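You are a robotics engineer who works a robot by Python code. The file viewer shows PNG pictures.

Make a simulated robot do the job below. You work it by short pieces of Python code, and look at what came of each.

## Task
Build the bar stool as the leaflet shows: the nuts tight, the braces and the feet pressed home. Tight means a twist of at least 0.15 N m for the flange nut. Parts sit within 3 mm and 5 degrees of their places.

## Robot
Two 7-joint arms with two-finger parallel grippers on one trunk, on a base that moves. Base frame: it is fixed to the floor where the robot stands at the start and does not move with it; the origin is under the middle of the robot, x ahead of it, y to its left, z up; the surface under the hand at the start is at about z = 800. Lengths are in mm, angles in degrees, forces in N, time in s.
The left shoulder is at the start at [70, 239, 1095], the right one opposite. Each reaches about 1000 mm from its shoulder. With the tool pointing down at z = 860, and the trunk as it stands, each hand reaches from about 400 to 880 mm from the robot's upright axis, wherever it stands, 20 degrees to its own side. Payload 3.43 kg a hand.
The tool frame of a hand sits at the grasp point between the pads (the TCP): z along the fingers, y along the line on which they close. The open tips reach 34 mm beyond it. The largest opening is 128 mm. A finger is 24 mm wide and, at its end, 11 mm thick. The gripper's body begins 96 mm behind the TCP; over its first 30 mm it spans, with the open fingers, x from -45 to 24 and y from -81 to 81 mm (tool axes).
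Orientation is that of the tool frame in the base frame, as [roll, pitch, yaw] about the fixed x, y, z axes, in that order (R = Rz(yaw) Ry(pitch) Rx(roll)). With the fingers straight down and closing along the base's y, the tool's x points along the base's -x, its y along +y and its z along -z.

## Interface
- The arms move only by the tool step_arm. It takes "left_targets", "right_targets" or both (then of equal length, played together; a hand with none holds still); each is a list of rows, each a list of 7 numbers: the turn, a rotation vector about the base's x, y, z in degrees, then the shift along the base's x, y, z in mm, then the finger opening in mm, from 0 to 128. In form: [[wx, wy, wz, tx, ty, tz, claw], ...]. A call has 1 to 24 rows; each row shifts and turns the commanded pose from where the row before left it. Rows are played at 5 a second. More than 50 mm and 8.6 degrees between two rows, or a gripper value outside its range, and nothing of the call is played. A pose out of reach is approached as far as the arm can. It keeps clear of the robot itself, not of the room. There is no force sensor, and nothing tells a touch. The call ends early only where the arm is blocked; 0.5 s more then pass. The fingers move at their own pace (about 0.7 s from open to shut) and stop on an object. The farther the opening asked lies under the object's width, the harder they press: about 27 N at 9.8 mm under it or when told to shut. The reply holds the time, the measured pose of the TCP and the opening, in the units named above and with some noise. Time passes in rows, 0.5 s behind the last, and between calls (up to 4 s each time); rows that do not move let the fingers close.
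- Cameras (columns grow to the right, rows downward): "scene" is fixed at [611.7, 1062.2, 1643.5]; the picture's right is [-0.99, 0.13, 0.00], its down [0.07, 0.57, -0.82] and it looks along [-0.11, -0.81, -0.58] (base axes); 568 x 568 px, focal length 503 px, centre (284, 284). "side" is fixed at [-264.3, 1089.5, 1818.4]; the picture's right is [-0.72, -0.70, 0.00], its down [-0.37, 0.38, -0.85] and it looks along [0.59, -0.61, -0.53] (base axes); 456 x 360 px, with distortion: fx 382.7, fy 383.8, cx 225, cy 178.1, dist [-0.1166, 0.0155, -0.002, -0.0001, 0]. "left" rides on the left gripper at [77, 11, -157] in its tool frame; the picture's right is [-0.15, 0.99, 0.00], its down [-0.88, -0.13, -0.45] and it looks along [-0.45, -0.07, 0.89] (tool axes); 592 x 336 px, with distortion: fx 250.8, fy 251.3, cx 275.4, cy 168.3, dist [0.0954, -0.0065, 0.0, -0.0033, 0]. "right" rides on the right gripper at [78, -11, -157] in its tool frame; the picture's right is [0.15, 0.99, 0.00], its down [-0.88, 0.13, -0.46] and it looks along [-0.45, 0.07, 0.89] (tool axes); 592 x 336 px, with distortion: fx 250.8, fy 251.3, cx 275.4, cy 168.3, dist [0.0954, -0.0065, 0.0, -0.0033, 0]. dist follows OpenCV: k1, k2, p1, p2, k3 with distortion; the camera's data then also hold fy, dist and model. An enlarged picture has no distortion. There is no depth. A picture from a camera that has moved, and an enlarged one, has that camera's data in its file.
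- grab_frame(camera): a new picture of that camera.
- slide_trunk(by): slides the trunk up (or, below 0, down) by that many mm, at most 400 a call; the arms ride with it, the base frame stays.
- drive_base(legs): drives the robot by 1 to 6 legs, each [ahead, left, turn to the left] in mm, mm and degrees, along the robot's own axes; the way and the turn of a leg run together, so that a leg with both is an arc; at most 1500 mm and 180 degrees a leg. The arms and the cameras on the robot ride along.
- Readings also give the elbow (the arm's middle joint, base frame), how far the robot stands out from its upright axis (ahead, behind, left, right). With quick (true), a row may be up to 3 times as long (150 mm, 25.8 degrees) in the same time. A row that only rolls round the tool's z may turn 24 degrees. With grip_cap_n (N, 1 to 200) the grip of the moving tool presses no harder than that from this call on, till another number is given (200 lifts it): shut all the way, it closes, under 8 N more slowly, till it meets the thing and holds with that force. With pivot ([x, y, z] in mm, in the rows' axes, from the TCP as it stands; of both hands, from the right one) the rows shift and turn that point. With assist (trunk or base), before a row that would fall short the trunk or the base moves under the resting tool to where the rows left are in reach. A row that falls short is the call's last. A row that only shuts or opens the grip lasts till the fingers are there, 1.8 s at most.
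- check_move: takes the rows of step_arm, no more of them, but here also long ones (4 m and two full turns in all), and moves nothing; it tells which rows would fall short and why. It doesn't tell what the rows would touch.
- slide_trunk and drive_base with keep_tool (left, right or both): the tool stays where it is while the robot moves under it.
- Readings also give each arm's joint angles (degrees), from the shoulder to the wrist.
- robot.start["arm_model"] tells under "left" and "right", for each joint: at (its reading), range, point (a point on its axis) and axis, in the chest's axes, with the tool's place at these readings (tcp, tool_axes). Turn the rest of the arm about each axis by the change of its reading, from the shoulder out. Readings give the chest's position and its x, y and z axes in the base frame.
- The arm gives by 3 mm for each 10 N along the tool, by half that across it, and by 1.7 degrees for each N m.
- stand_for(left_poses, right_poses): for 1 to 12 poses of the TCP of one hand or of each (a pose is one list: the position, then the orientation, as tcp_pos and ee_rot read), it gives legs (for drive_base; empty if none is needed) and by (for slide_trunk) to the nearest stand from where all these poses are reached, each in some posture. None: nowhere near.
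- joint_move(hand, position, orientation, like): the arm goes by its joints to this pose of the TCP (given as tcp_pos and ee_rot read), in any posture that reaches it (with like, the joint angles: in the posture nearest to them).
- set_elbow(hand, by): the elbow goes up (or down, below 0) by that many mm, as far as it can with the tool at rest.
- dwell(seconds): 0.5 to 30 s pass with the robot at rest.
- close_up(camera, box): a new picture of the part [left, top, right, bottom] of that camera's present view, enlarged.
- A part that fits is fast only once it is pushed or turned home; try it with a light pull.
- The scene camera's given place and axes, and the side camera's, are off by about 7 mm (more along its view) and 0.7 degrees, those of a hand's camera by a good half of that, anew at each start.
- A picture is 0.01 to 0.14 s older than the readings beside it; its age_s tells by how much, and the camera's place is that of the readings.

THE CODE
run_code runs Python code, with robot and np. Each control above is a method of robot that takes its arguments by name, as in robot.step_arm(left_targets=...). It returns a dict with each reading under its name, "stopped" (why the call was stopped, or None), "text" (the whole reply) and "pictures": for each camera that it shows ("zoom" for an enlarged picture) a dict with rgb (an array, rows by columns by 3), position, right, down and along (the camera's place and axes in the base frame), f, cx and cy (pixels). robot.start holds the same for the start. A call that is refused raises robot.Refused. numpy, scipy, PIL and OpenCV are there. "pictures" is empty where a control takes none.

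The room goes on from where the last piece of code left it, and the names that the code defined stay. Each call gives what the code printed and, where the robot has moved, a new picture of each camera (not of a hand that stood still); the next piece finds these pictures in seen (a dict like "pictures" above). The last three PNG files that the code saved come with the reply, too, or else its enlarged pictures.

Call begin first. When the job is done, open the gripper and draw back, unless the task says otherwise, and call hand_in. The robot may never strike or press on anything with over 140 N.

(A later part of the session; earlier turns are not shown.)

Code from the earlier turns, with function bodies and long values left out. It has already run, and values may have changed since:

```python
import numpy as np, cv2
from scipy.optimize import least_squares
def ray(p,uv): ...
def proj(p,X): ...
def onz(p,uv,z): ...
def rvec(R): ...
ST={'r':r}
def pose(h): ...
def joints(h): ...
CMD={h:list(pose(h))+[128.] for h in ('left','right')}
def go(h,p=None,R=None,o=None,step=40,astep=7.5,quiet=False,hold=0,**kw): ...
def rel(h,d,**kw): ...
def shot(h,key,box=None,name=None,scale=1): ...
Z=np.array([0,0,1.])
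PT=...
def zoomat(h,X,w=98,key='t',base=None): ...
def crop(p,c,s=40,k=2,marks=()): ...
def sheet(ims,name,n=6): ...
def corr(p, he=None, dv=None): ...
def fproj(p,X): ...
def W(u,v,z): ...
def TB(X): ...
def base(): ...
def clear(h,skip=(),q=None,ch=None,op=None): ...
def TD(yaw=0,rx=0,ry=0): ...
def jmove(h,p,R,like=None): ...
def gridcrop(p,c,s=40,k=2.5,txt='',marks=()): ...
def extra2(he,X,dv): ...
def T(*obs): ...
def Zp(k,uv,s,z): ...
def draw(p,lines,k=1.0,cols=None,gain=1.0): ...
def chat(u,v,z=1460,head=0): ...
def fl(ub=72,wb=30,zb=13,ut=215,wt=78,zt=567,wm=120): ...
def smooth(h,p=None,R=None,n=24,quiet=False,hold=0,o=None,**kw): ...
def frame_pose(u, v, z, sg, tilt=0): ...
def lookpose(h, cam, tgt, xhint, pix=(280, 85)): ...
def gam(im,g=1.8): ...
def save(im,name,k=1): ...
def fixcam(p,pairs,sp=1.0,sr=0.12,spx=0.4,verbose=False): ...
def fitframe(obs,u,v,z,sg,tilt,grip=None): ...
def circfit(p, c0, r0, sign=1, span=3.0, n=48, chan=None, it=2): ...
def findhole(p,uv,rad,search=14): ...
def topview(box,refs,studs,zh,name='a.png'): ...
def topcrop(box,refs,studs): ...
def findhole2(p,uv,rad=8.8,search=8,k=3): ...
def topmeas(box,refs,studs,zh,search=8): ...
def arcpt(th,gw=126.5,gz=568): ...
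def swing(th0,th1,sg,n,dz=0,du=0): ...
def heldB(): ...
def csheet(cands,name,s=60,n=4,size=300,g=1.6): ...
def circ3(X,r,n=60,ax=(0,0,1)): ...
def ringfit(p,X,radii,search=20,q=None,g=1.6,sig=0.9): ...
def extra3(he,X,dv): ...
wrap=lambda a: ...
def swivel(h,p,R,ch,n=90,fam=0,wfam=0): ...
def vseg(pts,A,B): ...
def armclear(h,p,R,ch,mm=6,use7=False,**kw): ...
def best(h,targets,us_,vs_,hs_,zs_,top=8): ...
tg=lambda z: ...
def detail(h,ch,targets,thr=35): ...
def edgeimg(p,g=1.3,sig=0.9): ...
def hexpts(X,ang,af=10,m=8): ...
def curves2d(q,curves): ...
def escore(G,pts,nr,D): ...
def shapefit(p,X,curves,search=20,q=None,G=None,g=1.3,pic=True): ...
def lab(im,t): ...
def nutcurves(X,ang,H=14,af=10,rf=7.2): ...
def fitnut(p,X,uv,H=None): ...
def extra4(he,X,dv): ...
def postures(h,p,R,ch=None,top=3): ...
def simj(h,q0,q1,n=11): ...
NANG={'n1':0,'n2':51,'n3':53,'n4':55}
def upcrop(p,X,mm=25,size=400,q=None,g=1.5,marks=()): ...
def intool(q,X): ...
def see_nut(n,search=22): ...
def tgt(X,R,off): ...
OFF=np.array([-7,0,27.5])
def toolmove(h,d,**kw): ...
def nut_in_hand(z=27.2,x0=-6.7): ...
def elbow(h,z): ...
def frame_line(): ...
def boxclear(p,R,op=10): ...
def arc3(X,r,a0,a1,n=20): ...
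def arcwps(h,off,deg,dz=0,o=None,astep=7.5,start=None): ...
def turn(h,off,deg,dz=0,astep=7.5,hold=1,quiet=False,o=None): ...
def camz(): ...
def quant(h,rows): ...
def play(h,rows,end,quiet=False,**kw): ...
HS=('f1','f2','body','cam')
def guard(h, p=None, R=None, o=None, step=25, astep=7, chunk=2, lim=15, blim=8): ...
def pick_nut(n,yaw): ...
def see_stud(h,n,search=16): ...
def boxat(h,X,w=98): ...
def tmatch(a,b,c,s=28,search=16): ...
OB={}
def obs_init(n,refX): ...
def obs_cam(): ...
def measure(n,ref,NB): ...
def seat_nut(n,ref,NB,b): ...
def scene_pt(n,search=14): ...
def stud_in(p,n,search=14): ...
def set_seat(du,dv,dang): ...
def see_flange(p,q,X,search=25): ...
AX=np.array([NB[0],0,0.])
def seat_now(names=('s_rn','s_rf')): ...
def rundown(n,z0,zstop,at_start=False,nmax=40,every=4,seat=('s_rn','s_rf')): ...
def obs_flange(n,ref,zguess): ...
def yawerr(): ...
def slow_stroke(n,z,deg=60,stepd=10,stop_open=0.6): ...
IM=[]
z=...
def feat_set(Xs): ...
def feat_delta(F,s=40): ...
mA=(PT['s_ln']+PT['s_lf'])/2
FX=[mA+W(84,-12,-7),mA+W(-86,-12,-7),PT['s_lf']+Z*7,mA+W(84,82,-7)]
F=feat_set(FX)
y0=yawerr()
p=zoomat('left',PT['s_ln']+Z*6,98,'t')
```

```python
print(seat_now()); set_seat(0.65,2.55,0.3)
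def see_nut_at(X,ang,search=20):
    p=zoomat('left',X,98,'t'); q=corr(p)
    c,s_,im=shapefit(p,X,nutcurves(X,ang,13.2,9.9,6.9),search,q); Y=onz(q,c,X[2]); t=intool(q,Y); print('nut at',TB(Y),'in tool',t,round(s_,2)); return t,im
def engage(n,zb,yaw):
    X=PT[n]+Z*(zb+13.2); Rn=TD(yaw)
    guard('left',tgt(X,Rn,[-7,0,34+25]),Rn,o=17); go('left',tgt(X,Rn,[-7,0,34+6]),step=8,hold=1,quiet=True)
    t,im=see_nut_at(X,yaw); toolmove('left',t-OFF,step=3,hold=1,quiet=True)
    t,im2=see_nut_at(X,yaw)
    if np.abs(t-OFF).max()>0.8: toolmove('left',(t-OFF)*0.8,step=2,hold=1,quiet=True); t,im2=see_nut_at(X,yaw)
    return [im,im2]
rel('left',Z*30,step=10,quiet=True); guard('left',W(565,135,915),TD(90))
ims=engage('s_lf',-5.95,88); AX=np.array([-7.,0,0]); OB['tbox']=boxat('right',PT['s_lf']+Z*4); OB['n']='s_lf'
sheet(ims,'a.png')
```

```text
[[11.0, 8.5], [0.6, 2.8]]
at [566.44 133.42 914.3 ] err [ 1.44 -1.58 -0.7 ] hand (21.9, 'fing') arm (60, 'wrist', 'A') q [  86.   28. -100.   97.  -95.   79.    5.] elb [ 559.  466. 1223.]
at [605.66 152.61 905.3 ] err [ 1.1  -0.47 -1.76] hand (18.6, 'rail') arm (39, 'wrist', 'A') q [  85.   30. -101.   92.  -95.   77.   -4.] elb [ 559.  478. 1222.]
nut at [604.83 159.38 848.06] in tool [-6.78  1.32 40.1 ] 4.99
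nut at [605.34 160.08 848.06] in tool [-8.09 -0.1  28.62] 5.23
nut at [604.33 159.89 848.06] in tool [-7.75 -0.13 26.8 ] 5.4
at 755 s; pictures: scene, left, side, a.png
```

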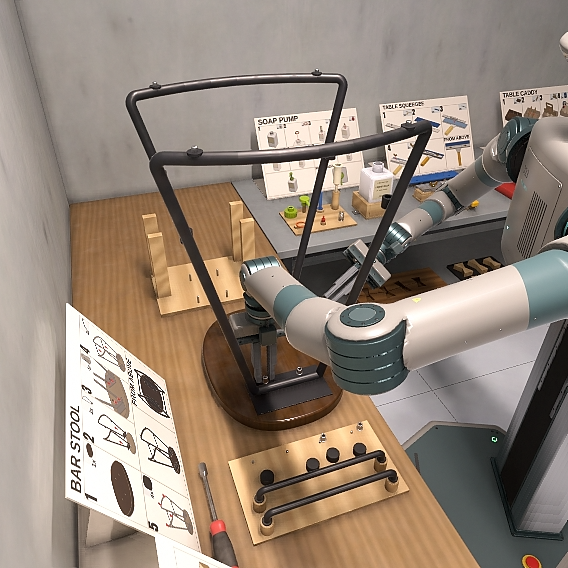

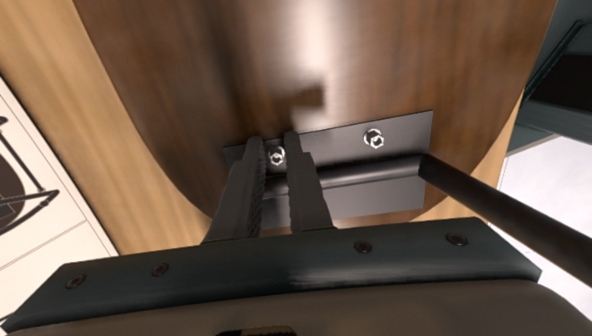

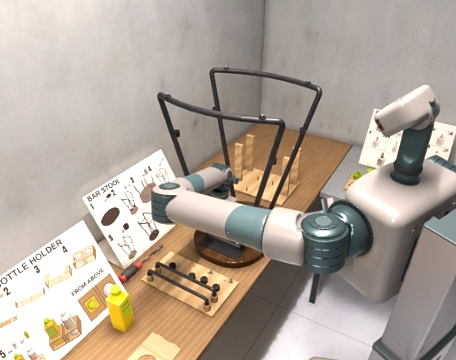

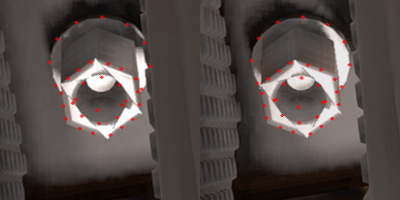

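```python
AX=np.array([-7.6,0,0])
def toolyaw(h='left'):
    x=TB(CMD[h][1][:,1]); return np.degrees(np.arctan2(x[1],x[0]))-90
def hex_angle(X):
    p=zoomat('left',X,98,'t'); q=corr(p); G=edgeimg(p,1.0)
    c,_,_=shapefit(p,X,[circ3(X,3.25,30),circ3(X-Z*12.4,6.9,30)]+hexpts(X-Z*0.3,toolyaw(),9.9,3),14,q,G,pic=False); Y=onz(q,c,X[2]); res=[]
    for a in np.arange(-30,30,2.):
        c,s_,_=shapefit(p,Y,hexpts(Y-Z*0.3,toolyaw()+a,9.9)+[circ3(Y,3.25,16)],2,q,G,pic=False); res.append((s_,a))
    a=max(res)[1]; c,s_,im=shapefit(p,Y,nutcurves(Y,toolyaw()+a,13.2,9.9,6.9),2,q,G); return a,lab(im,'lag %+.0f'%a)
def finish(n,z,FX):
    IM=[]
    for k in range(10):
        done,hit=slow_stroke(n,z); z=max(z-done/360,-6.85)
        if hit: F=feat_set(FX); y0=yawerr()
        go('left',o=15.5,hold=1,quiet=True)
        if hit: feat_delta(F); print('reading spring-back',y0-yawerr())
        a,im=hex_angle(PT[n]+Z*(z+13.2)); IM.append(im); print('  stroke',k,'turned',done,'nut lags tool by',a,'z~',round(z,2))
        if hit: break
        turn('left',AX,60,quiet=True,hold=0)
    return done,IM
mA=(PT['s_ln']+PT['s_lf'])/2
done,IM=finish('s_lf',-5.95,[mA+W(-86,-12,-7),PT['s_ln']+Z*6.3,mA+W(-86,82,-7),PT['s_rf']])
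e,im=obs_flange('s_lf',None,-6.8); print(e); sheet(IM,'a.png'); save(im,'b.png',2)
```

```text
[(0, 9.1, 0.2), (10, 9.1, 0.2), (20, 9.1, 0.5), (30, 9.1, 0.2), (40, 9.1, 0.2), (50, 9.1, 0.2), (60, 9.1, 0.3)]
  stroke 0 turned 60 nut lags tool by 0.0 z~ -6.12
[(0, 9.0, 0.3), (10, 9.0, 0.1), (20, 9.0, 0.3), (30, 9.0, 0.3), (40, 9.0, 0.4), (50, 9.0, -0.0), (60, 9.0, 0.4)]
  stroke 1 turned 60 nut lags tool by 0.0 z~ -6.28
[(0, 9.2, 0.0), (10, 9.2, 0.3), (20, 9.2, 0.2), (30, 9.2, -0.1), (40, 9.2, 0.5), (50, 9.2, -0.1), (60, 9.2, 0.3)]
  stroke 2 turned 60 nut lags tool by 0.0 z~ -6.45
[(0, 9.6, 0.2), (10, 9.6, 0.4), (20, 9.6, 0.5), (30, 9.6, 0.4), (40, 9.6, 0.3), (50, 9.6, -0.1), (60, 9.6, 0.4)]
  stroke 3 turned 60 nut lags tool by 6.0 z~ -6.62
[(0, 9.3, 0.3), (10, 9.3, 0.1), (20, 9.3, 0.2), (30, 9.3, 0.1), (40, 9.3, 0.3), (50, 9.3, 0.4), (60, 9.3, 0.3)]
  stroke 4 turned 60 nut lags tool by 0.0 z~ -6.78
[(0, 8.9, 0.3), (10, 8.9, 0.5), (20, 8.9, 0.3), (30, 8.9, 0.3), (40, 9.5, 0.5), (50, 9.5, 0.5), (60, 9.5, 0.5)]
  stroke 5 turned 60 nut lags tool by 6.0 z~ -6.85
[(0, 9.5, 0.2), (10, 9.5, 0.5), (20, 10.1, 0.5), (30, 10.4, 0.5)]
shift [ 0.57 -0.44  1.03] rot [-0.16 -0.63 -1.02] res 1.32 match [1.   0.99 0.99 0.96] => twist 0.600 N m
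reading spring-back 0.4
  stroke 6 turned 30 nut lags tool by 20.0 z~ -6.85
[-0.25  0.33 -7.  ]
at 826 s; pictures: scene, left, side, a.png, b.png
```

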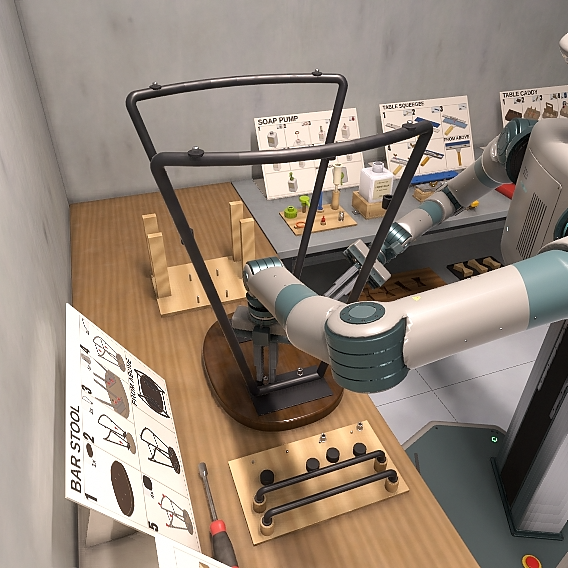

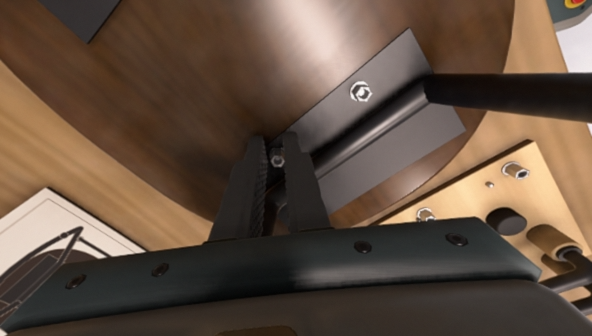

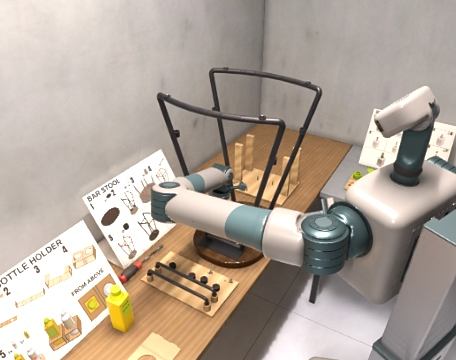

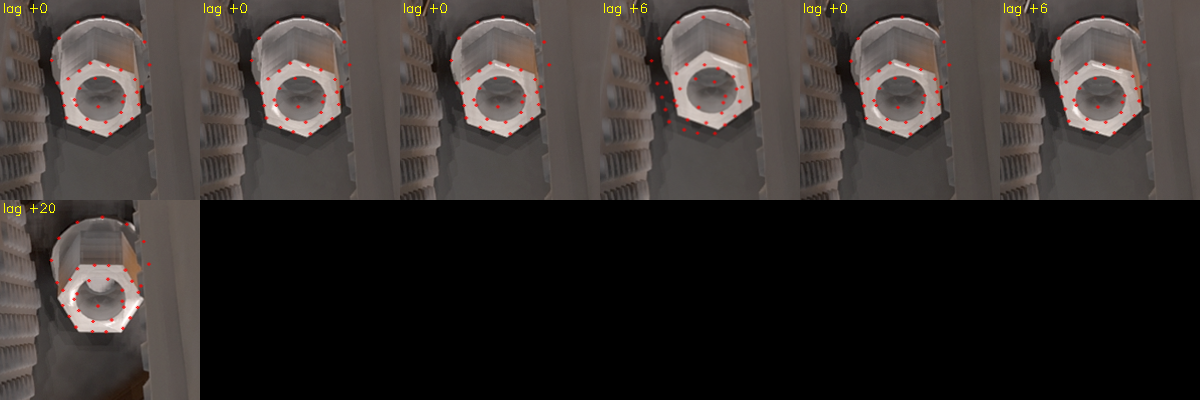

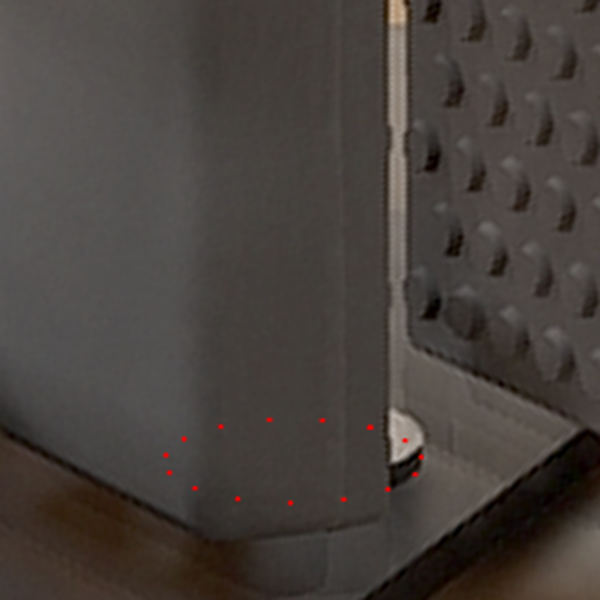

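```python
def confirm(n,lag,FX):
    turn('left',AX,lag,quiet=True,hold=0); y0=toolyaw()
    done,hit=slow_stroke(n,-6.85,deg=24,stepd=8,stop_open=2)
    F=feat_set(FX); e0=yawerr(); go('left',o=15.5,hold=1,quiet=True); feat_delta(F); print('reading spring-back',round(e0-yawerr(),2))
    a,im=hex_angle(PT[n]+Z*6.35); print('turned tool',done,'lag',a,'-> nut moved',done-a); return a,im
a,im=confirm('s_lf',20,[mA+W(-86,-12,-7),PT['s_ln']+Z*6.3,mA+W(-86,82,-7)])
rel('left',Z*30,step=10,quiet=True); guard('left',W(585,140,960),TD(50)); guard('left',W(575,150,990),TD(50)); guard('left',W(575,370,990),TD(50))
print(seat_now())
p,q=obs_cam(); sheet([cv2.resize(im,(400,400)),upcrop(p,PT['s_lf'],14,400,q)],'a.png')
```

```text
[(0, 9.4, 0.3), (8, 9.4, 0.7), (16, 9.8, 0.5), (24, 10.5, 0.6)]
shift [ 0.86 -0.69 -0.17] rot [-0.02 -0.41 -0.83] res 0.11 match [0.99 1.   1.  ] => twist 0.486 N m
reading spring-back 0.7
turned tool 24 lag 20.0 -> nut moved 4.0
at [585.7  141.04 959.6 ] err [ 0.7   1.04 -0.4 ] hand (19.6, 'fing') arm (63, 'wrist', 'A') q [  91.   29. -100.   96.  -90.   81.  -38.] elb [ 561.  473. 1255.]
at [575.21 149.48 988.4 ] err [ 0.21 -0.52 -1.6 ] hand (60.1, 'rail') arm (83, 'fore', 'A') q [ 93.  31. -99. 100. -89.  83. -36.] elb [ 560.  485. 1271.]
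at [575.72 371.07 989.  ] err [ 0.72  1.07 -1.  ] hand (35.8, 'rail') arm (75, 'wrist', 'A') q [  94.   60. -100.  118.  -92.   84.  -46.] elb [ 500.  697. 1264.]
[[0.5, 4.1], [0.4, 5.0]]
at 841 s; pictures: scene, left, side, a.png
```

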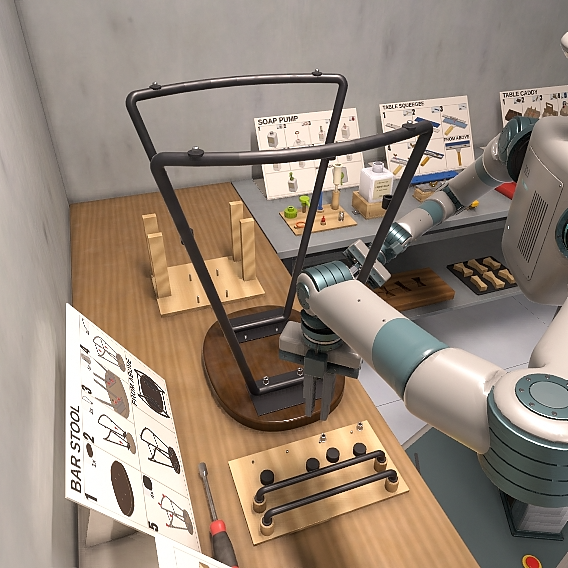

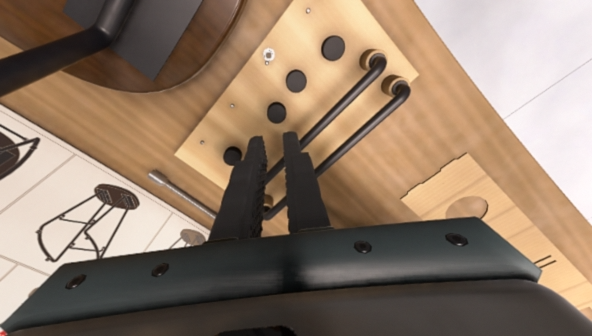

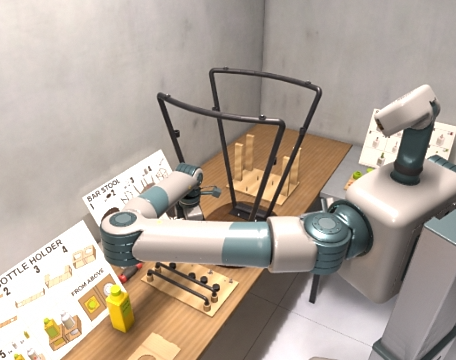

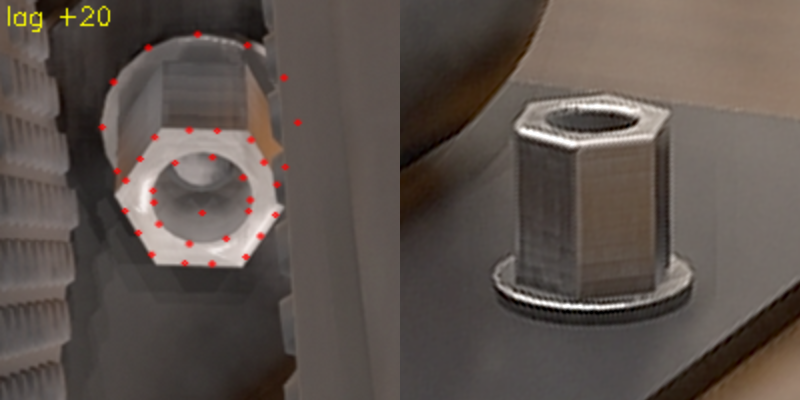

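```python
set_seat(0.45,4.55,0.65)
guard('left',W(560,480,1080),TD(20),step=35,chunk=3); guard('left',W(560,610,1170),TD(0),step=35,chunk=3)
q0=joints('left'); q1=q0.copy(); q1[4]=wrap(q0[4]+180); q1[5]=-q0[5]; q1[6]=wrap(q0[6]+180); print(q0,q1)
simj('left',q0,q1,7)
try: jmove('left',CMD['left'][0],CMD['left'][1],q1)
except robot.Refused as e: print('refused',e)
```

```text
at [ 561.45  481.17 1079.4 ] err [ 1.45  1.17 -0.6 ] hand (104.1, 'cam') arm (131, 'fore2', 'A') q [103.  76. -94. 122. -83.  95. -88.] elb [ 425.  790. 1285.]
at [ 560.5   611.01 1169.7 ] err [ 0.5   1.01 -0.3 ] hand (182.3, 'cam') arm (214, 'fore2', 'A') q [ 110.   88.  -85.  115.  -78.  112. -125.] elb [ 351.  846. 1275.]
[ 109.5   88.   -84.6  115.2  -78.   111.8 -125.1] [ 109.5   88.   -84.6  115.2  102.  -111.8   54.9]
[ 557.  611. 1172.] elb [ 351.  846. 1275.] [ 0.   -0.01 -1.  ] [(165, 'f1', 'bottle')]
[ 540.  439. 1249.] elb [ 351.  846. 1275.] [-0.07 -0.74 -0.67] [(164, 'body', 'A')]
[ 571.  377. 1413.] elb [ 351.  846. 1275.] [ 0.06 -1.    0.02] [(42, 'f1', 'A')]
[ 683.  434. 1497.] elb [ 351.  846. 1275.] [ 0.54 -0.76  0.38] [(151, 'f2', 'A')]
[ 773.  520. 1412.] elb [ 351.  846. 1275.] [ 0.92 -0.39  0.02] [(203, 'body', 'A')]
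[ 725.  570. 1249.] elb [ 351.  846. 1275.] [ 0.72 -0.18 -0.67] [(178, 'f1', 'leaf')]
[ 557.  611. 1172.] elb [ 351.  846. 1275.] [ 0.   -0.01 -1.  ] [(165, 'f1', 'bottle')]
None []
left pos [ 410.3  718.6 1170. ] err [-0.64 -0.31  0.  ] roterr [-0.24  0.15  0.  ] open 15.3 q [  94.2   87.5  -68.6  115.1  101.8 -112.8   55.1] elb [ 161.1  903.1 1270.5] chestz 1255.2
at 853 s; pictures: scene, left, side
```

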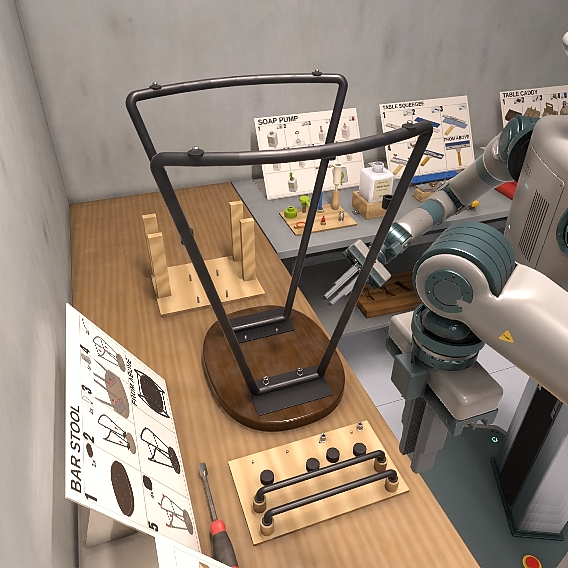

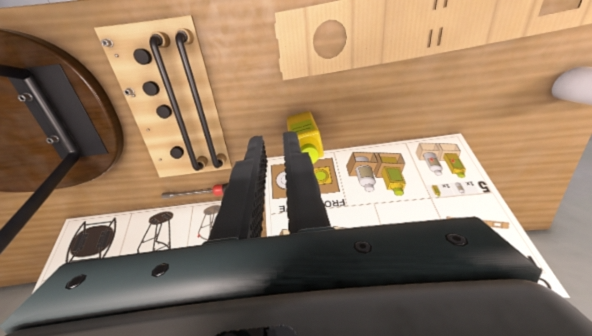

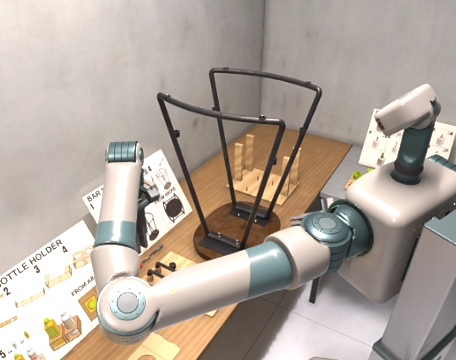

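```python
guard('left',W(550,450,1040),TD(-5),step=35,chunk=3)
NB,ims=pick_nut('n2',NANG['n2']-60); sheet(ims,'a.png')
guard('left',W(575,370,985),TD(-45),step=35,chunk=3)
elbow('left',1230)
guard('left',W(575,120,985),TD(-45))
```

```text
at [ 548.75  450.52 1039.4 ] err [-1.25  0.52 -0.6 ] hand (178.3, 'rail') arm (142, 'fore2', 'A') q [ 82.  72. -77. 125.  91. -96.  73.] elb [ 444.  770. 1244.]
at [530.96 326.17 914.8 ] err [ 0.75  0.54 -0.1 ] hand (55.0, 'rail') arm (93, 'wrist', 'A') q [ 72.  54. -83. 122.  77. -89.  83.] elb [ 510.  661. 1169.]
n2 table [536.96 324.86 820.9 ] in tool [-6.07 -0.13 42.89] score 4.54
n2 table [536.27 324.8  820.9 ] in tool [-6.57  0.16 26.62] score 5.05
left pos [443.9 436.5 878.2] err [-0.07  1.69  0.68] roterr [ 0.29  0.22 -0.  ] open 9.0 q [ 68.4  53.6 -84.8 120.3  72.9 -86.1  82.8] elb [ 345.8  757.8 1149.3] chestz 1249.2
nut in hand [-6.88 -0.32 26.62] 3.97
at [574.82 371.17 984.2 ] err [-0.18  1.17 -0.8 ] hand (50.8, 'rail') arm (124, 'wrist', 'A') q [ 80.  60. -81. 118.  85. -92.  38.] elb [ 497.  700. 1214.]
elbow None [ 497.56  699.5  1235.6 ] [(134, 'fore2', 'A'), (134, 'wrist', 'A')]
at [574.06 119.59 985.7 ] err [-0.94 -0.41  0.7 ] hand (36.3, 'rail') arm (72, 'wrist', 'A') q [ 87.  27. -89.  95.  87. -90.  49.] elb [ 560.  456. 1229.]
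at 873 s; pictures: scene, left, side, a.png
```

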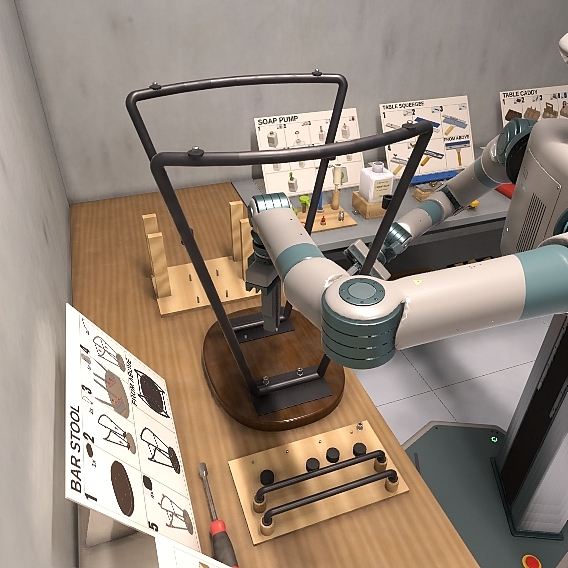

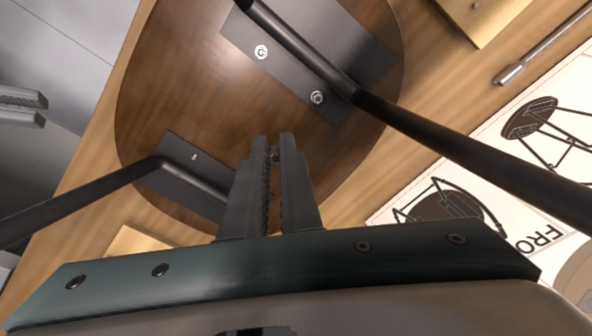

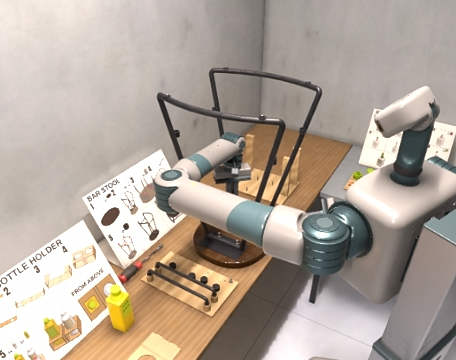

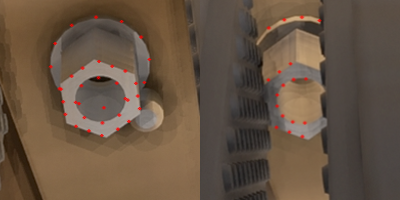

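```python
Rn=TD(-33); guard('left',tgt(PT['s_rf']+Z*45,Rn,NB),Rn)
go('left',tgt(PT['s_rf']+Z*10,Rn,NB),step=8,hold=1)
im=obs_init('s_rf',PT['s_ln']); a,b,ims=measure('s_rf','s_rn',NB); sheet([cv2.resize(i,(300,300)) for i in [im]+ims],'a.png'); print(boxclear(*pose('left')),clear('left',HS))
```

```text
at [599.2   10.41 925.5 ] err [-0.4   0.23 -0.09] hand (38.8, 'fing') arm (49, 'wrist', 'B') q [ 83.  11. -91.  71.  84. -86.  52.] elb [ 537.  341. 1193.]
left pos [582.8 143.4 891.2] err [0.36 0.64 0.61] roterr [ 0.15 -0.16 -0.3 ] open 9.0 q [ 80.7  10.6 -92.4  69.6  82.4 -82.8  51.5] elb [ 443.8  454.  1173.9] chestz 1245.7
left cam [ 0.79 -0.01 11.61] with observer [ 0.14 -0.52  9.55] 3.06
[(9.4, 'fing'), (30.3, 'house')] [(39, 'wrist', 'B'), (64, 'fore2', 'B')]
at 878 s; pictures: scene, left, side, a.png
```

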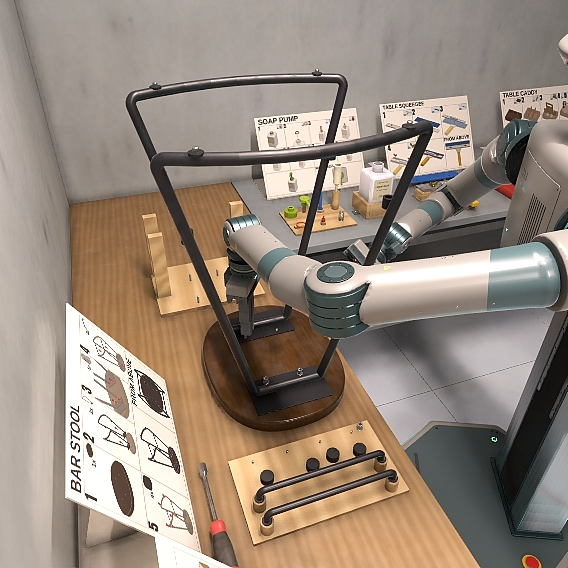

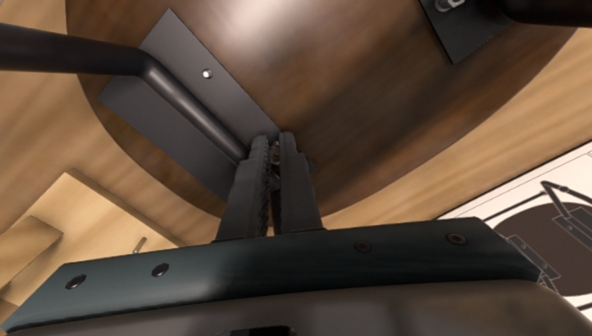

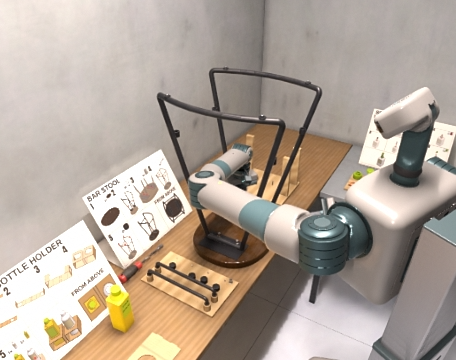

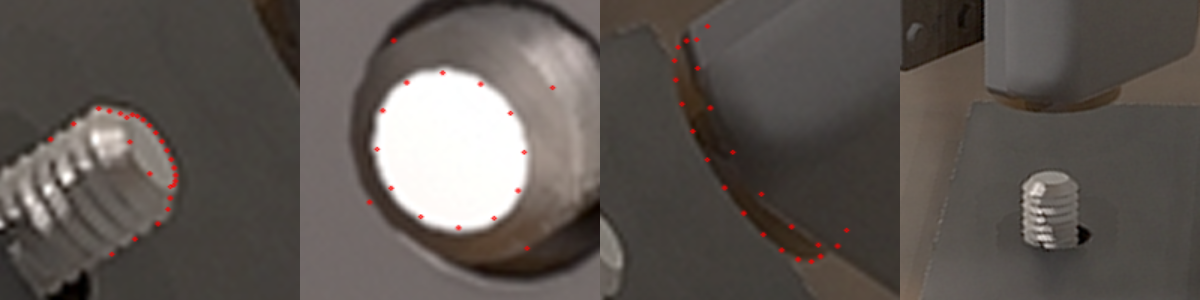

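```python
def measure(n,ref,NB):
    if isinstance(ref,str): p,c,im=see_stud('left',ref,22); RX=PT[ref]
    else:
        RX=ref; p=zoomat('left',RX,98,'t'); c,s_,im=shapefit(p,RX,[circ3(RX,3.25,30),circ3(RX-Z*12.4,6.9,40)],22)
    ims=[im]; q=fixcam(p,[(RX,c)],sp=0.7,sr=0.08); XL=q['tp']+q['tR']@NB
    p2,q2=obs_cam(); c2,s_,im=see_flange(p2,q2,XL,14); ims.append(im)
    def f(x):
        q=corr(p,dv=x); return np.r_[(fproj(q,RX)-c)/0.7,(fproj(q2,q['tp']+q['tR']@NB)-c2)/0.7,x[:3]/1.5,x[3:]/0.1]
    s=least_squares(f,np.zeros(6)); q=corr(p,dv=s.x); XO=q['tp']+q['tR']@NB
    print('left cam',TB(XL-PT[n]),'joint',TB(XO-PT[n]),round(s_,2),'cost',round(2*s.cost,1))
    ims.append(upcrop(p2,PT[n]+Z*3,16,200,q2,marks=[arc3(XO,6.9,0,360,16)])); return XL-PT[n],XO-PT[n],ims
a,b,ims=measure('s_rf','s_rn',NB)
b,IM=seat_nut('s_rf','s_rn',NB,b); sheet([cv2.resize(i,(300,300)) for i in IM],'a.png',3)
```

```text
left cam [ 0.79 -0.01 11.61] joint [ 0.62 -0.53  9.44] 3.09 cost 3.8
left cam [-0.1   0.4   5.15] joint [-0.15  0.36  4.38] 2.81 cost 3.6
left cam [-0.44  0.46  0.01] joint [-0.58  0.12 -1.75] 2.74 cost 4.3
left pos [581.9 142.4 880.3] err [ 0.18 -0.74  3.23] roterr [ 0.06 -0.13 -0.3 ] open 9.0 q [ 79.6  10.3 -92.6  68.7  81.8 -82.2  51. ] elb [ 442.4  451.3 1171. ] chestz 1246.4
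left cam [-0.46  0.43 -0.06] joint [-0.59  0.15 -1.76] 2.8 cost 5.2
at 881 s; pictures: scene, left, side, a.png
```

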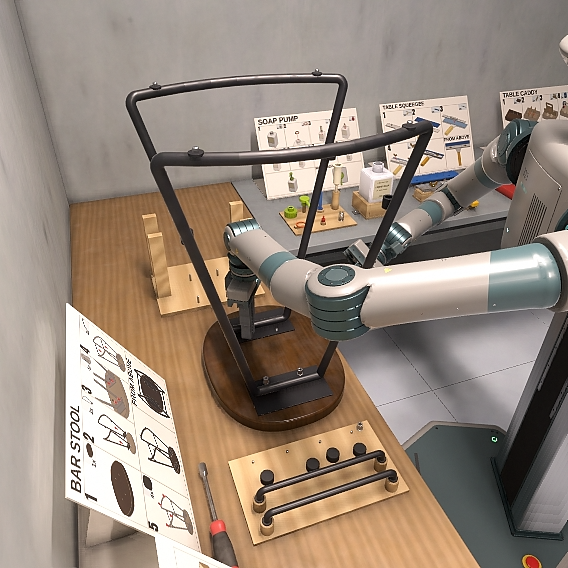

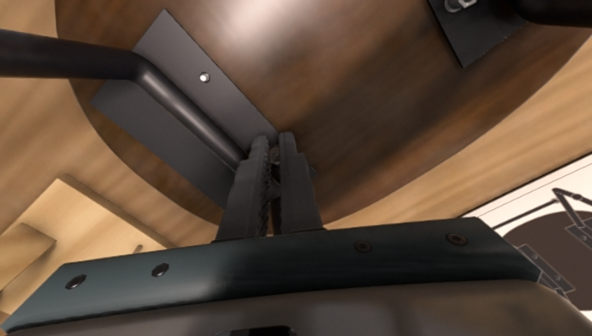

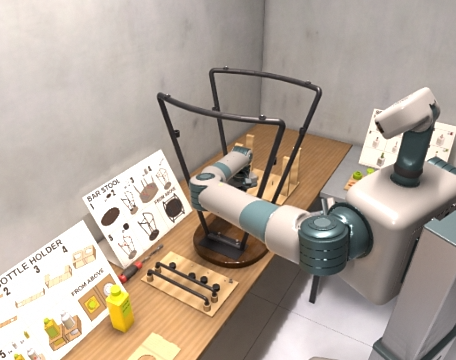

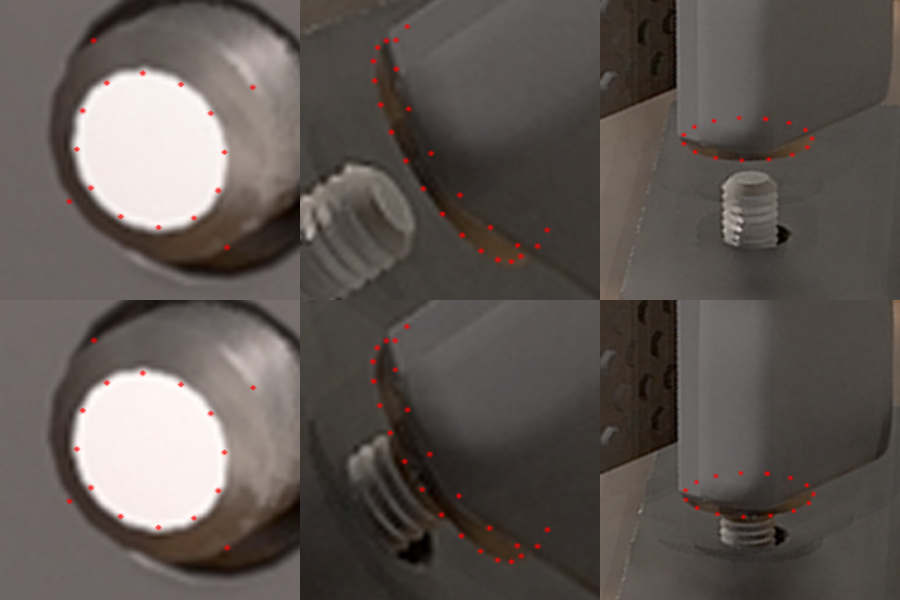

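```python
def strokes(k,op=15):
    log=[]
    for i in range(k):
        turn('left',AX,60,dz=0.2,quiet=True,hold=0)
        go('left',o=0,hold=1,quiet=True); o1=ST['r']['left_opening']
        turn('left',AX,-60,dz=-0.367,quiet=True,hold=0); o2=ST['r']['left_opening']
        go('left',o=op,hold=0,quiet=True); log.append(o2)
        if max(o1,o2)>9.9 or min(o1,o2)<7.5: print('opening!',o1,o2); raise RuntimeError('opening')
    print(log,'err',TB(pose('left')[0]-CMD['left'][0]),clear('left',HS)[0])
def peek(n,z):
    # lift off, look from the side, and come back centred on the nut
    rel('left',Z*14,step=7,quiet=True); e,im=obs_flange(n,None,z); print('flange pred',round(z,2),'meas',TB(e))
    X=PT[n]+Z*(e[2]+13.2); t,im2=see_nut_at(X,toolyaw()); toolmove('left',t-np.array([AX[0],0,27.3]),step=4,hold=1,quiet=True)
    t,im3=see_nut_at(X,toolyaw()); d_=t-np.array([AX[0],0,27.3])
    if np.abs(d_).max()>0.9: toolmove('left',d_*0.7,step=2,hold=1,quiet=True)
    return e[2],[im,cv2.resize(im3,(300,300))]
AX=np.array([NB[0],0,0.]); rel('left',Z*1,quiet=True); turn('left',AX,-60,astep=5,quiet=True)
rel('left',Z*1.8,quiet=True); go('left',o=15,hold=2,quiet=True)
strokes(5); z,IM=peek('s_rf',-2.9); sheet(IM,'a.png')
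```

```text
[9.3, 9.0, 9.5, 9.3, 9.0] err [ 0.96 -0.26  0.47] (32, 'wrist', 'B')
flange pred -2.9 meas [ 0.   -0.03 -3.05]
nut at [605.47   6.5  850.92] in tool [-7.68 -0.53 42.09] 4.24
nut at [606.61   6.82 850.92] in tool [-6.25  0.01 27.19] 4.09
at 916 s; pictures: scene, left, side, a.png
```

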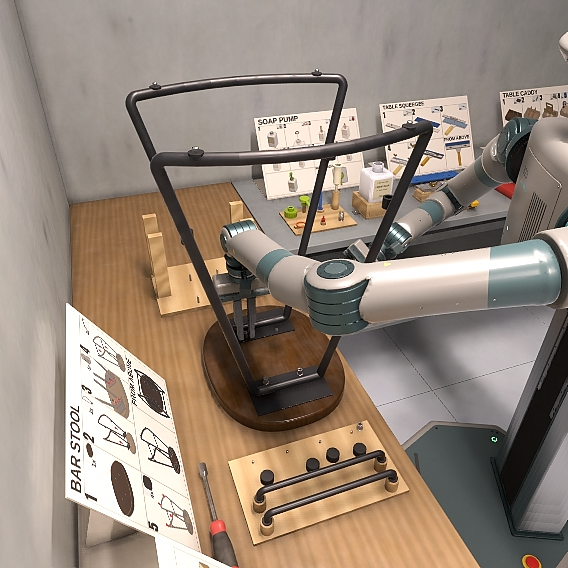

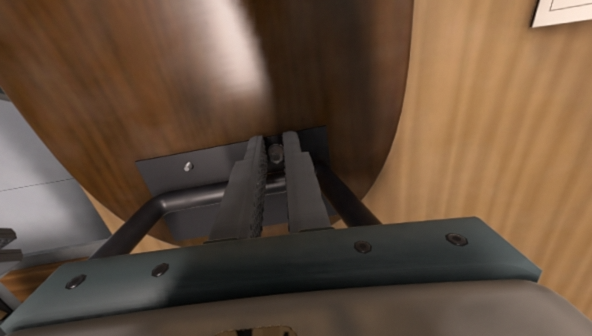

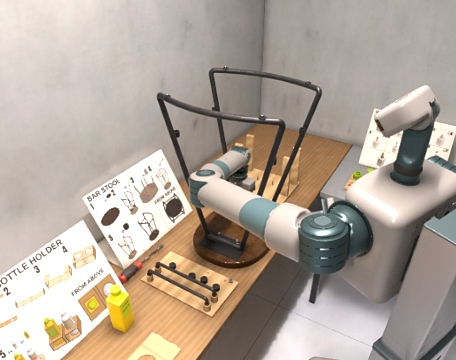

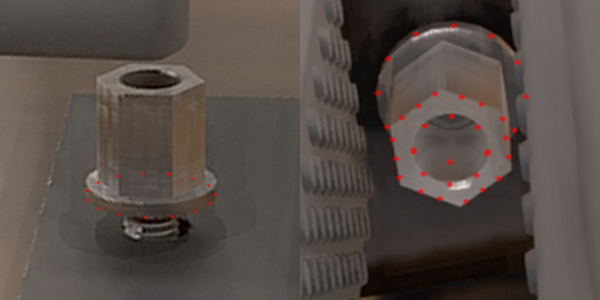

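```python
strokes(9); z,IM=peek('s_rf',z-1.45); strokes(10); 
rel('left',Z*14,step=7,quiet=True); e,im=obs_flange('s_rf',None,z-1.65); print(TB(e)); ZF={'s_rf':e[2]}; YF={'s_rf':toolyaw()}; IM.append(im); sheet(IM,'a.png')
rel('left',Z*20,step=10,quiet=True)
guard('left',W(580,50,950),TD(-60)); guard('left',W(575,120,985),TD(-50)); guard('left',W(575,380,985),TD(-50)); print(seat_now(('s_rn',)))
```

```text
[9.3, 9.0, 9.2, 9.1, 9.1, 9.2, 9.2, 9.3, 9.1] err [-0.08 -0.26 -0.84] (33, 'wrist', 'B')
flange pred -4.5 meas [-0.    0.04 -4.47]
nut at [604.56   6.81 849.5 ] in tool [-7.87 -0.59 42.25] 4.2
nut at [606.49   6.11 849.5 ] in tool [-6.09  0.16 26.61] 3.99
[9.2, 9.2, 9.5, 9.3, 9.2, 9.3, 9.5, 9.2, 9.1, 9.1] err [ 0.52 -0.83  1.78] (31, 'wrist', 'B')
[ 0.01 -0.16 -6.17]
at [580.25  49.78 949.2 ] err [ 0.25 -0.22 -0.8 ] hand (9.6, 'rail') arm (62, 'wrist', 'B') q [ 86.  17. -93.  83.  86. -85.  31.] elb [ 551.  387. 1216.]
at [575.63 119.74 986.2 ] err [ 0.63 -0.26  1.2 ] hand (59.9, 'rail') arm (93, 'fore', 'A') q [ 88.  27. -91.  96.  88. -88.  44.] elb [ 561.  458. 1234.]
at [574.4 380.6 983.1] err [-0.6  0.6 -1.9] hand (33.4, 'rail') arm (72, 'wrist', 'A') q [ 87.  62. -91. 119.  87. -88.  32.] elb [ 492.  710. 1238.]
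[[0.3, 3.5]]
at 1038 s; pictures: scene, left, side, a.png
```

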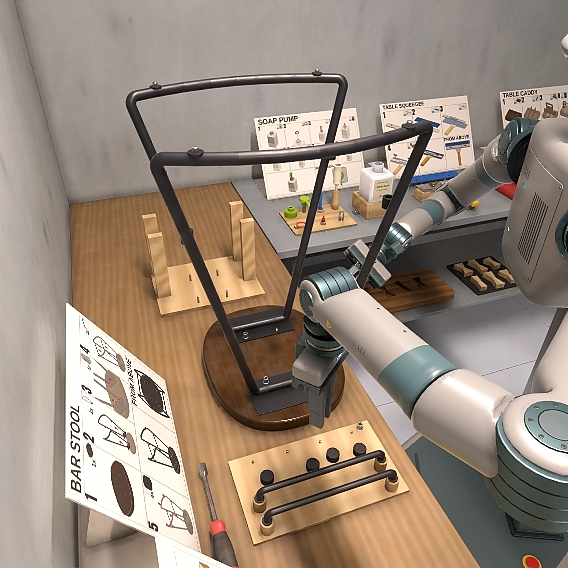

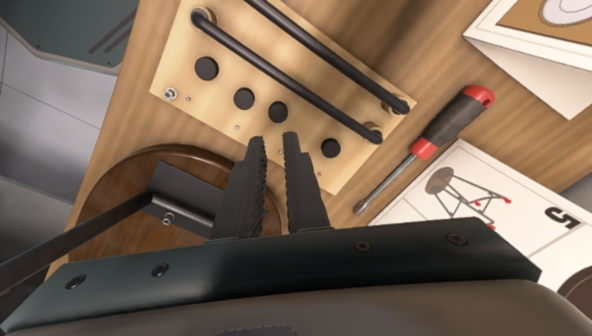

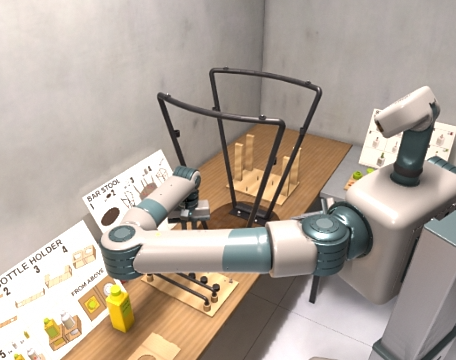

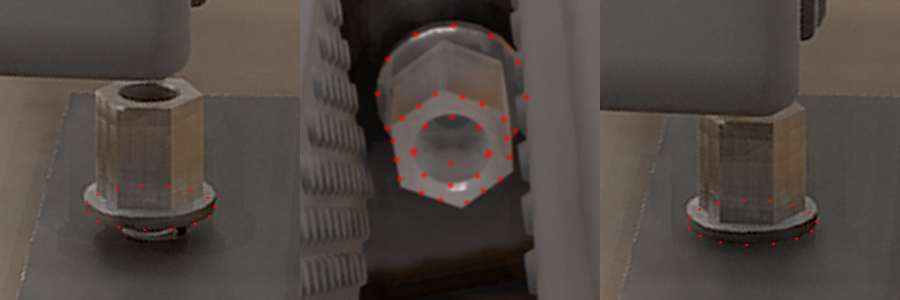

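```python
set_seat(0.3,3.9,0.6)
guard('left',W(500,370,960),TD(-5),step=35,chunk=3)
guard('left',tgt(PT['n1'],TD(0),[-7,0,34+25]),TD(0),o=26)
a,im=hex_angle(PT['n1']); NANG['n1']=a; print(a)
NB,ims=pick_nut('n1',NANG['n1']); sheet([im]+ims,'a.png')
```

```text
at [500.72 370.47 960.4 ] err [0.72 0.47 0.4 ] hand (81.2, 'rail') arm (118, 'wrist', 'A') q [ 84.  62. -92. 131.  83. -86.  90.] elb [ 493.  706. 1224.]
at [447.12 325.02 880.4 ] err [-0.44  0.83  0.49] hand (31.1, 'rail') arm (54, 'fore2', 'A') q [ 74.  53. -96. 133.  70. -84. 107.] elb [ 515.  650. 1167.]
0.0
at [446.92 325.06 915.3 ] err [-0.64  0.88  0.39] hand (28.1, 'rail') arm (55, 'fore2', 'A') q [ 78.  53. -94. 135.  75. -85. 108.] elb [ 517.  653. 1189.]
n1 table [454.25 322.21 820.91] in tool [-6.72 -0.45 42.59] score 4.43
n1 table [454.4  323.06 820.91] in tool [-7.15  0.65 27.1 ] score 4.58
left pos [365.  414.4 878.7] err [ 0.55 -0.39  0.88] roterr [0.03 0.31 0.1 ] open 9.1 q [ 74.6  52.5 -96.6 133.1  70.3 -82.9 107.5] elb [ 357.4  750.1 1168.6] chestz 1245.6
nut in hand [-7.32 -0.27 27.1 ] 3.29
at 1050 s; pictures: scene, left, side, a.png
```

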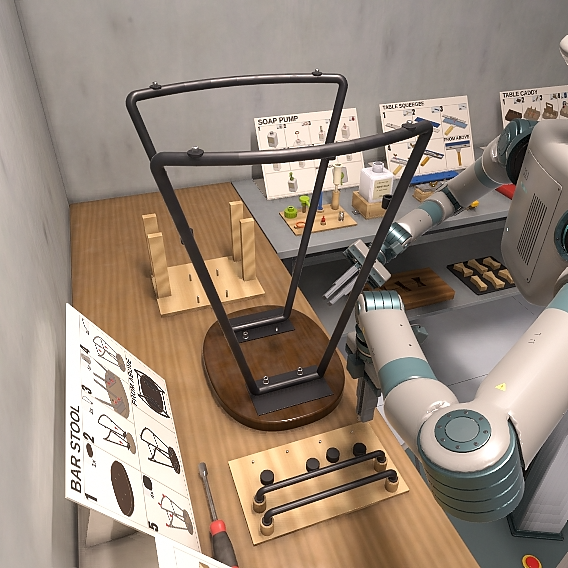

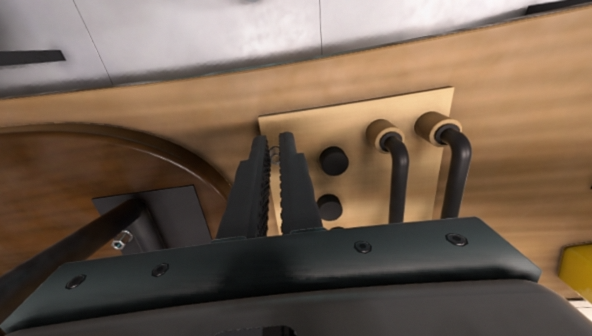

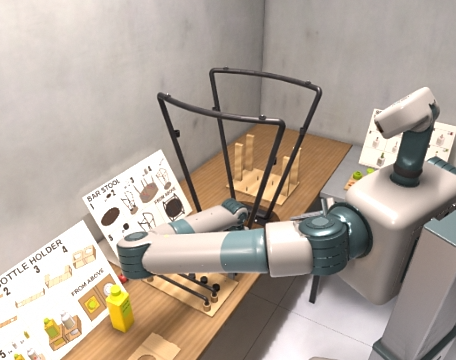

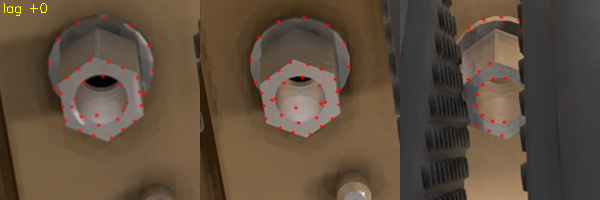

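```python
guard('left',W(500,375,960),TD(-20),step=35,chunk=3); guard('left',W(572,375,985),TD(-60),step=35,chunk=3)
elbow('left',1225)
guard('left',W(570,120,985),TD(-60)); guard('left',W(550,50,950),TD(-90))
Rn=TD(-89); guard('left',tgt(PT['s_rn']+Z*30,Rn,NB),Rn,blim=6)
go('left',tgt(PT['s_rn']+Z*11,Rn,NB),step=8,hold=1)
REFN=PT['s_rf']+Z*(ZF['s_rf']+13.2)
im=obs_init('s_rn',PT['s_ln']); a,b,ims=measure('s_rn',REFN,NB); sheet([cv2.resize(i,(300,300)) for i in [im]+ims],'a.png'); print(boxclear(*pose('left')),clear('left',HS))
```

```text
at [500.65 374.69 959.8 ] err [ 0.65 -0.31 -0.2 ] hand (30.9, 'rail') arm (104, 'wrist', 'A') q [ 84.  63. -92. 131.  83. -86.  74.] elb [ 489.  713. 1223.]
at [573.38 376.12 984.7 ] err [ 1.38  1.12 -0.3 ] hand (89.4, 'rail') arm (139, 'fore2', 'A') q [ 88.  62. -91. 119.  87. -87.  23.] elb [ 494.  706. 1237.]
elbow None [ 494.01  706.08 1234.48] [(139, 'fore2', 'A'), (139, 'wrist', 'A')]
at [570.7  120.15 984.5 ] err [ 0.7   0.15 -0.5 ] hand (33.2, 'rail') arm (78, 'wrist', 'A') q [ 87.  27. -90.  96.  87. -89.  35.] elb [ 560.  459. 1229.]
at [547.87  50.78 950.1 ] err [-2.13  0.78  0.1 ] hand (62.4, 'rail') arm (76, 'fore', 'A') q [ 84.  18. -91.  88.  85. -87.   6.] elb [ 550.  388. 1209.]
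at [525.59  12.77 912.  ] err [0.52 0.52 1.01] hand (15.8, 'rail') arm (43, 'wrist', 'B') q [ 81.  12. -92.  84.  82. -85.   9.] elb [ 537.  348. 1183.]
left pos [510.  127.2 892. ] err [ 0.69 -1.08  0.01] roterr [ 0.05  0.22 -0.1 ] open 9.1 q [ 79.7  11.6 -92.6  83.2  80.5 -84.1   8.4] elb [ 441.5  458.7 1171.4] chestz 1248.8
left cam [ 1.56 -1.06 11.68] joint [ 1.7  -1.43 11.49] 3.02 cost 6.2
[(13.1, 'rail'), (14.1, 'house2')] [(36, 'wrist', 'B'), (46, 'fore', 'A')]
at 1066 s; pictures: scene, left, side, a.png
```

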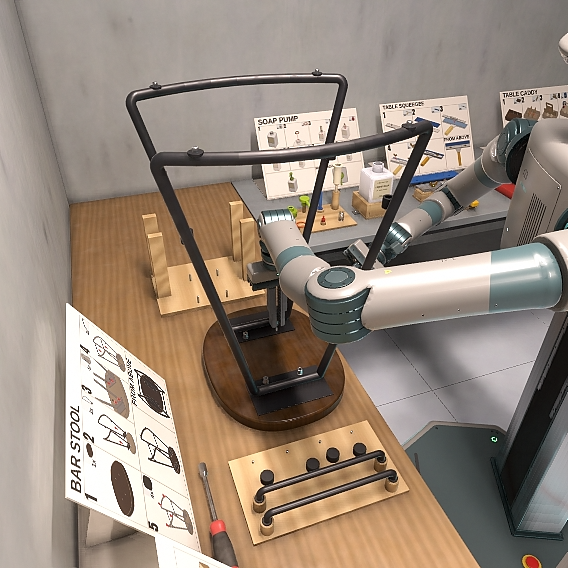

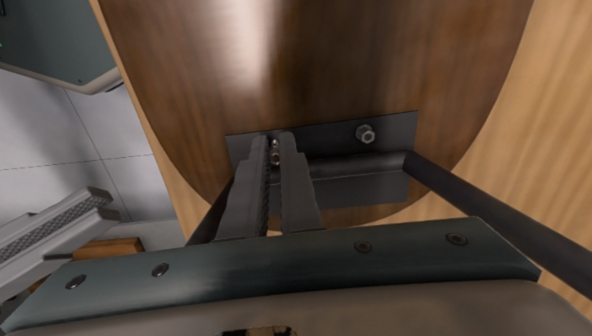

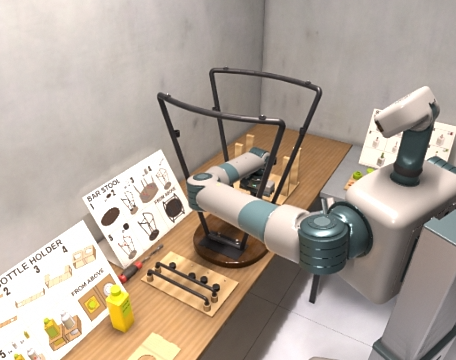

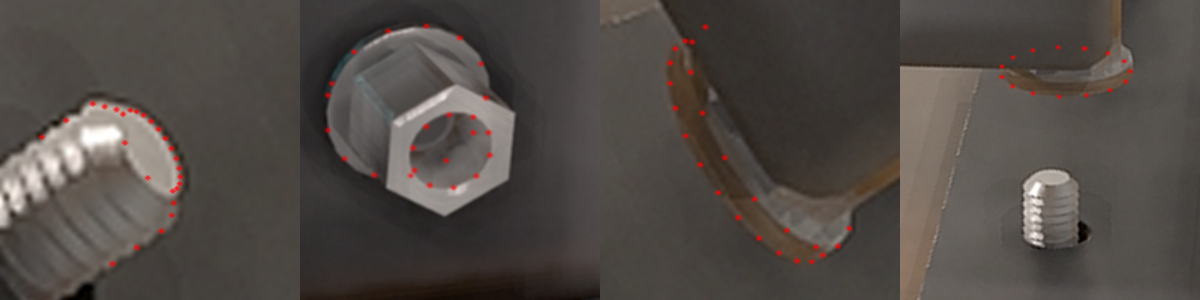

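```python
b,IM=seat_nut('s_rn',REFN,NB,b); sheet([cv2.resize(i,(300,300)) for i in IM],'a.png',3)
```

```text
left cam [-0.61  0.76  2.71] joint [-0.27  0.    2.06] 2.74 cost 13.2
left cam [-0.04  1.05 -0.69] joint [ 0.29  0.38 -1.39] 2.68 cost 9.4
left pos [508.4 128.4 877.9] err [ 1.06 -0.9  -0.78] roterr [-0.02  0.1  -0.1 ] open 9.1 q [ 78.6  11.6 -93.   83.1  79.4 -83.3   8.4] elb [ 441.6  457.9 1163.9] chestz 1248.9
left cam [-0.19  1.42 -0.16] joint [ 0.66  0.26 -2.43] 2.91 cost 4.8
at 1069 s; pictures: scene, left, side, a.png
```

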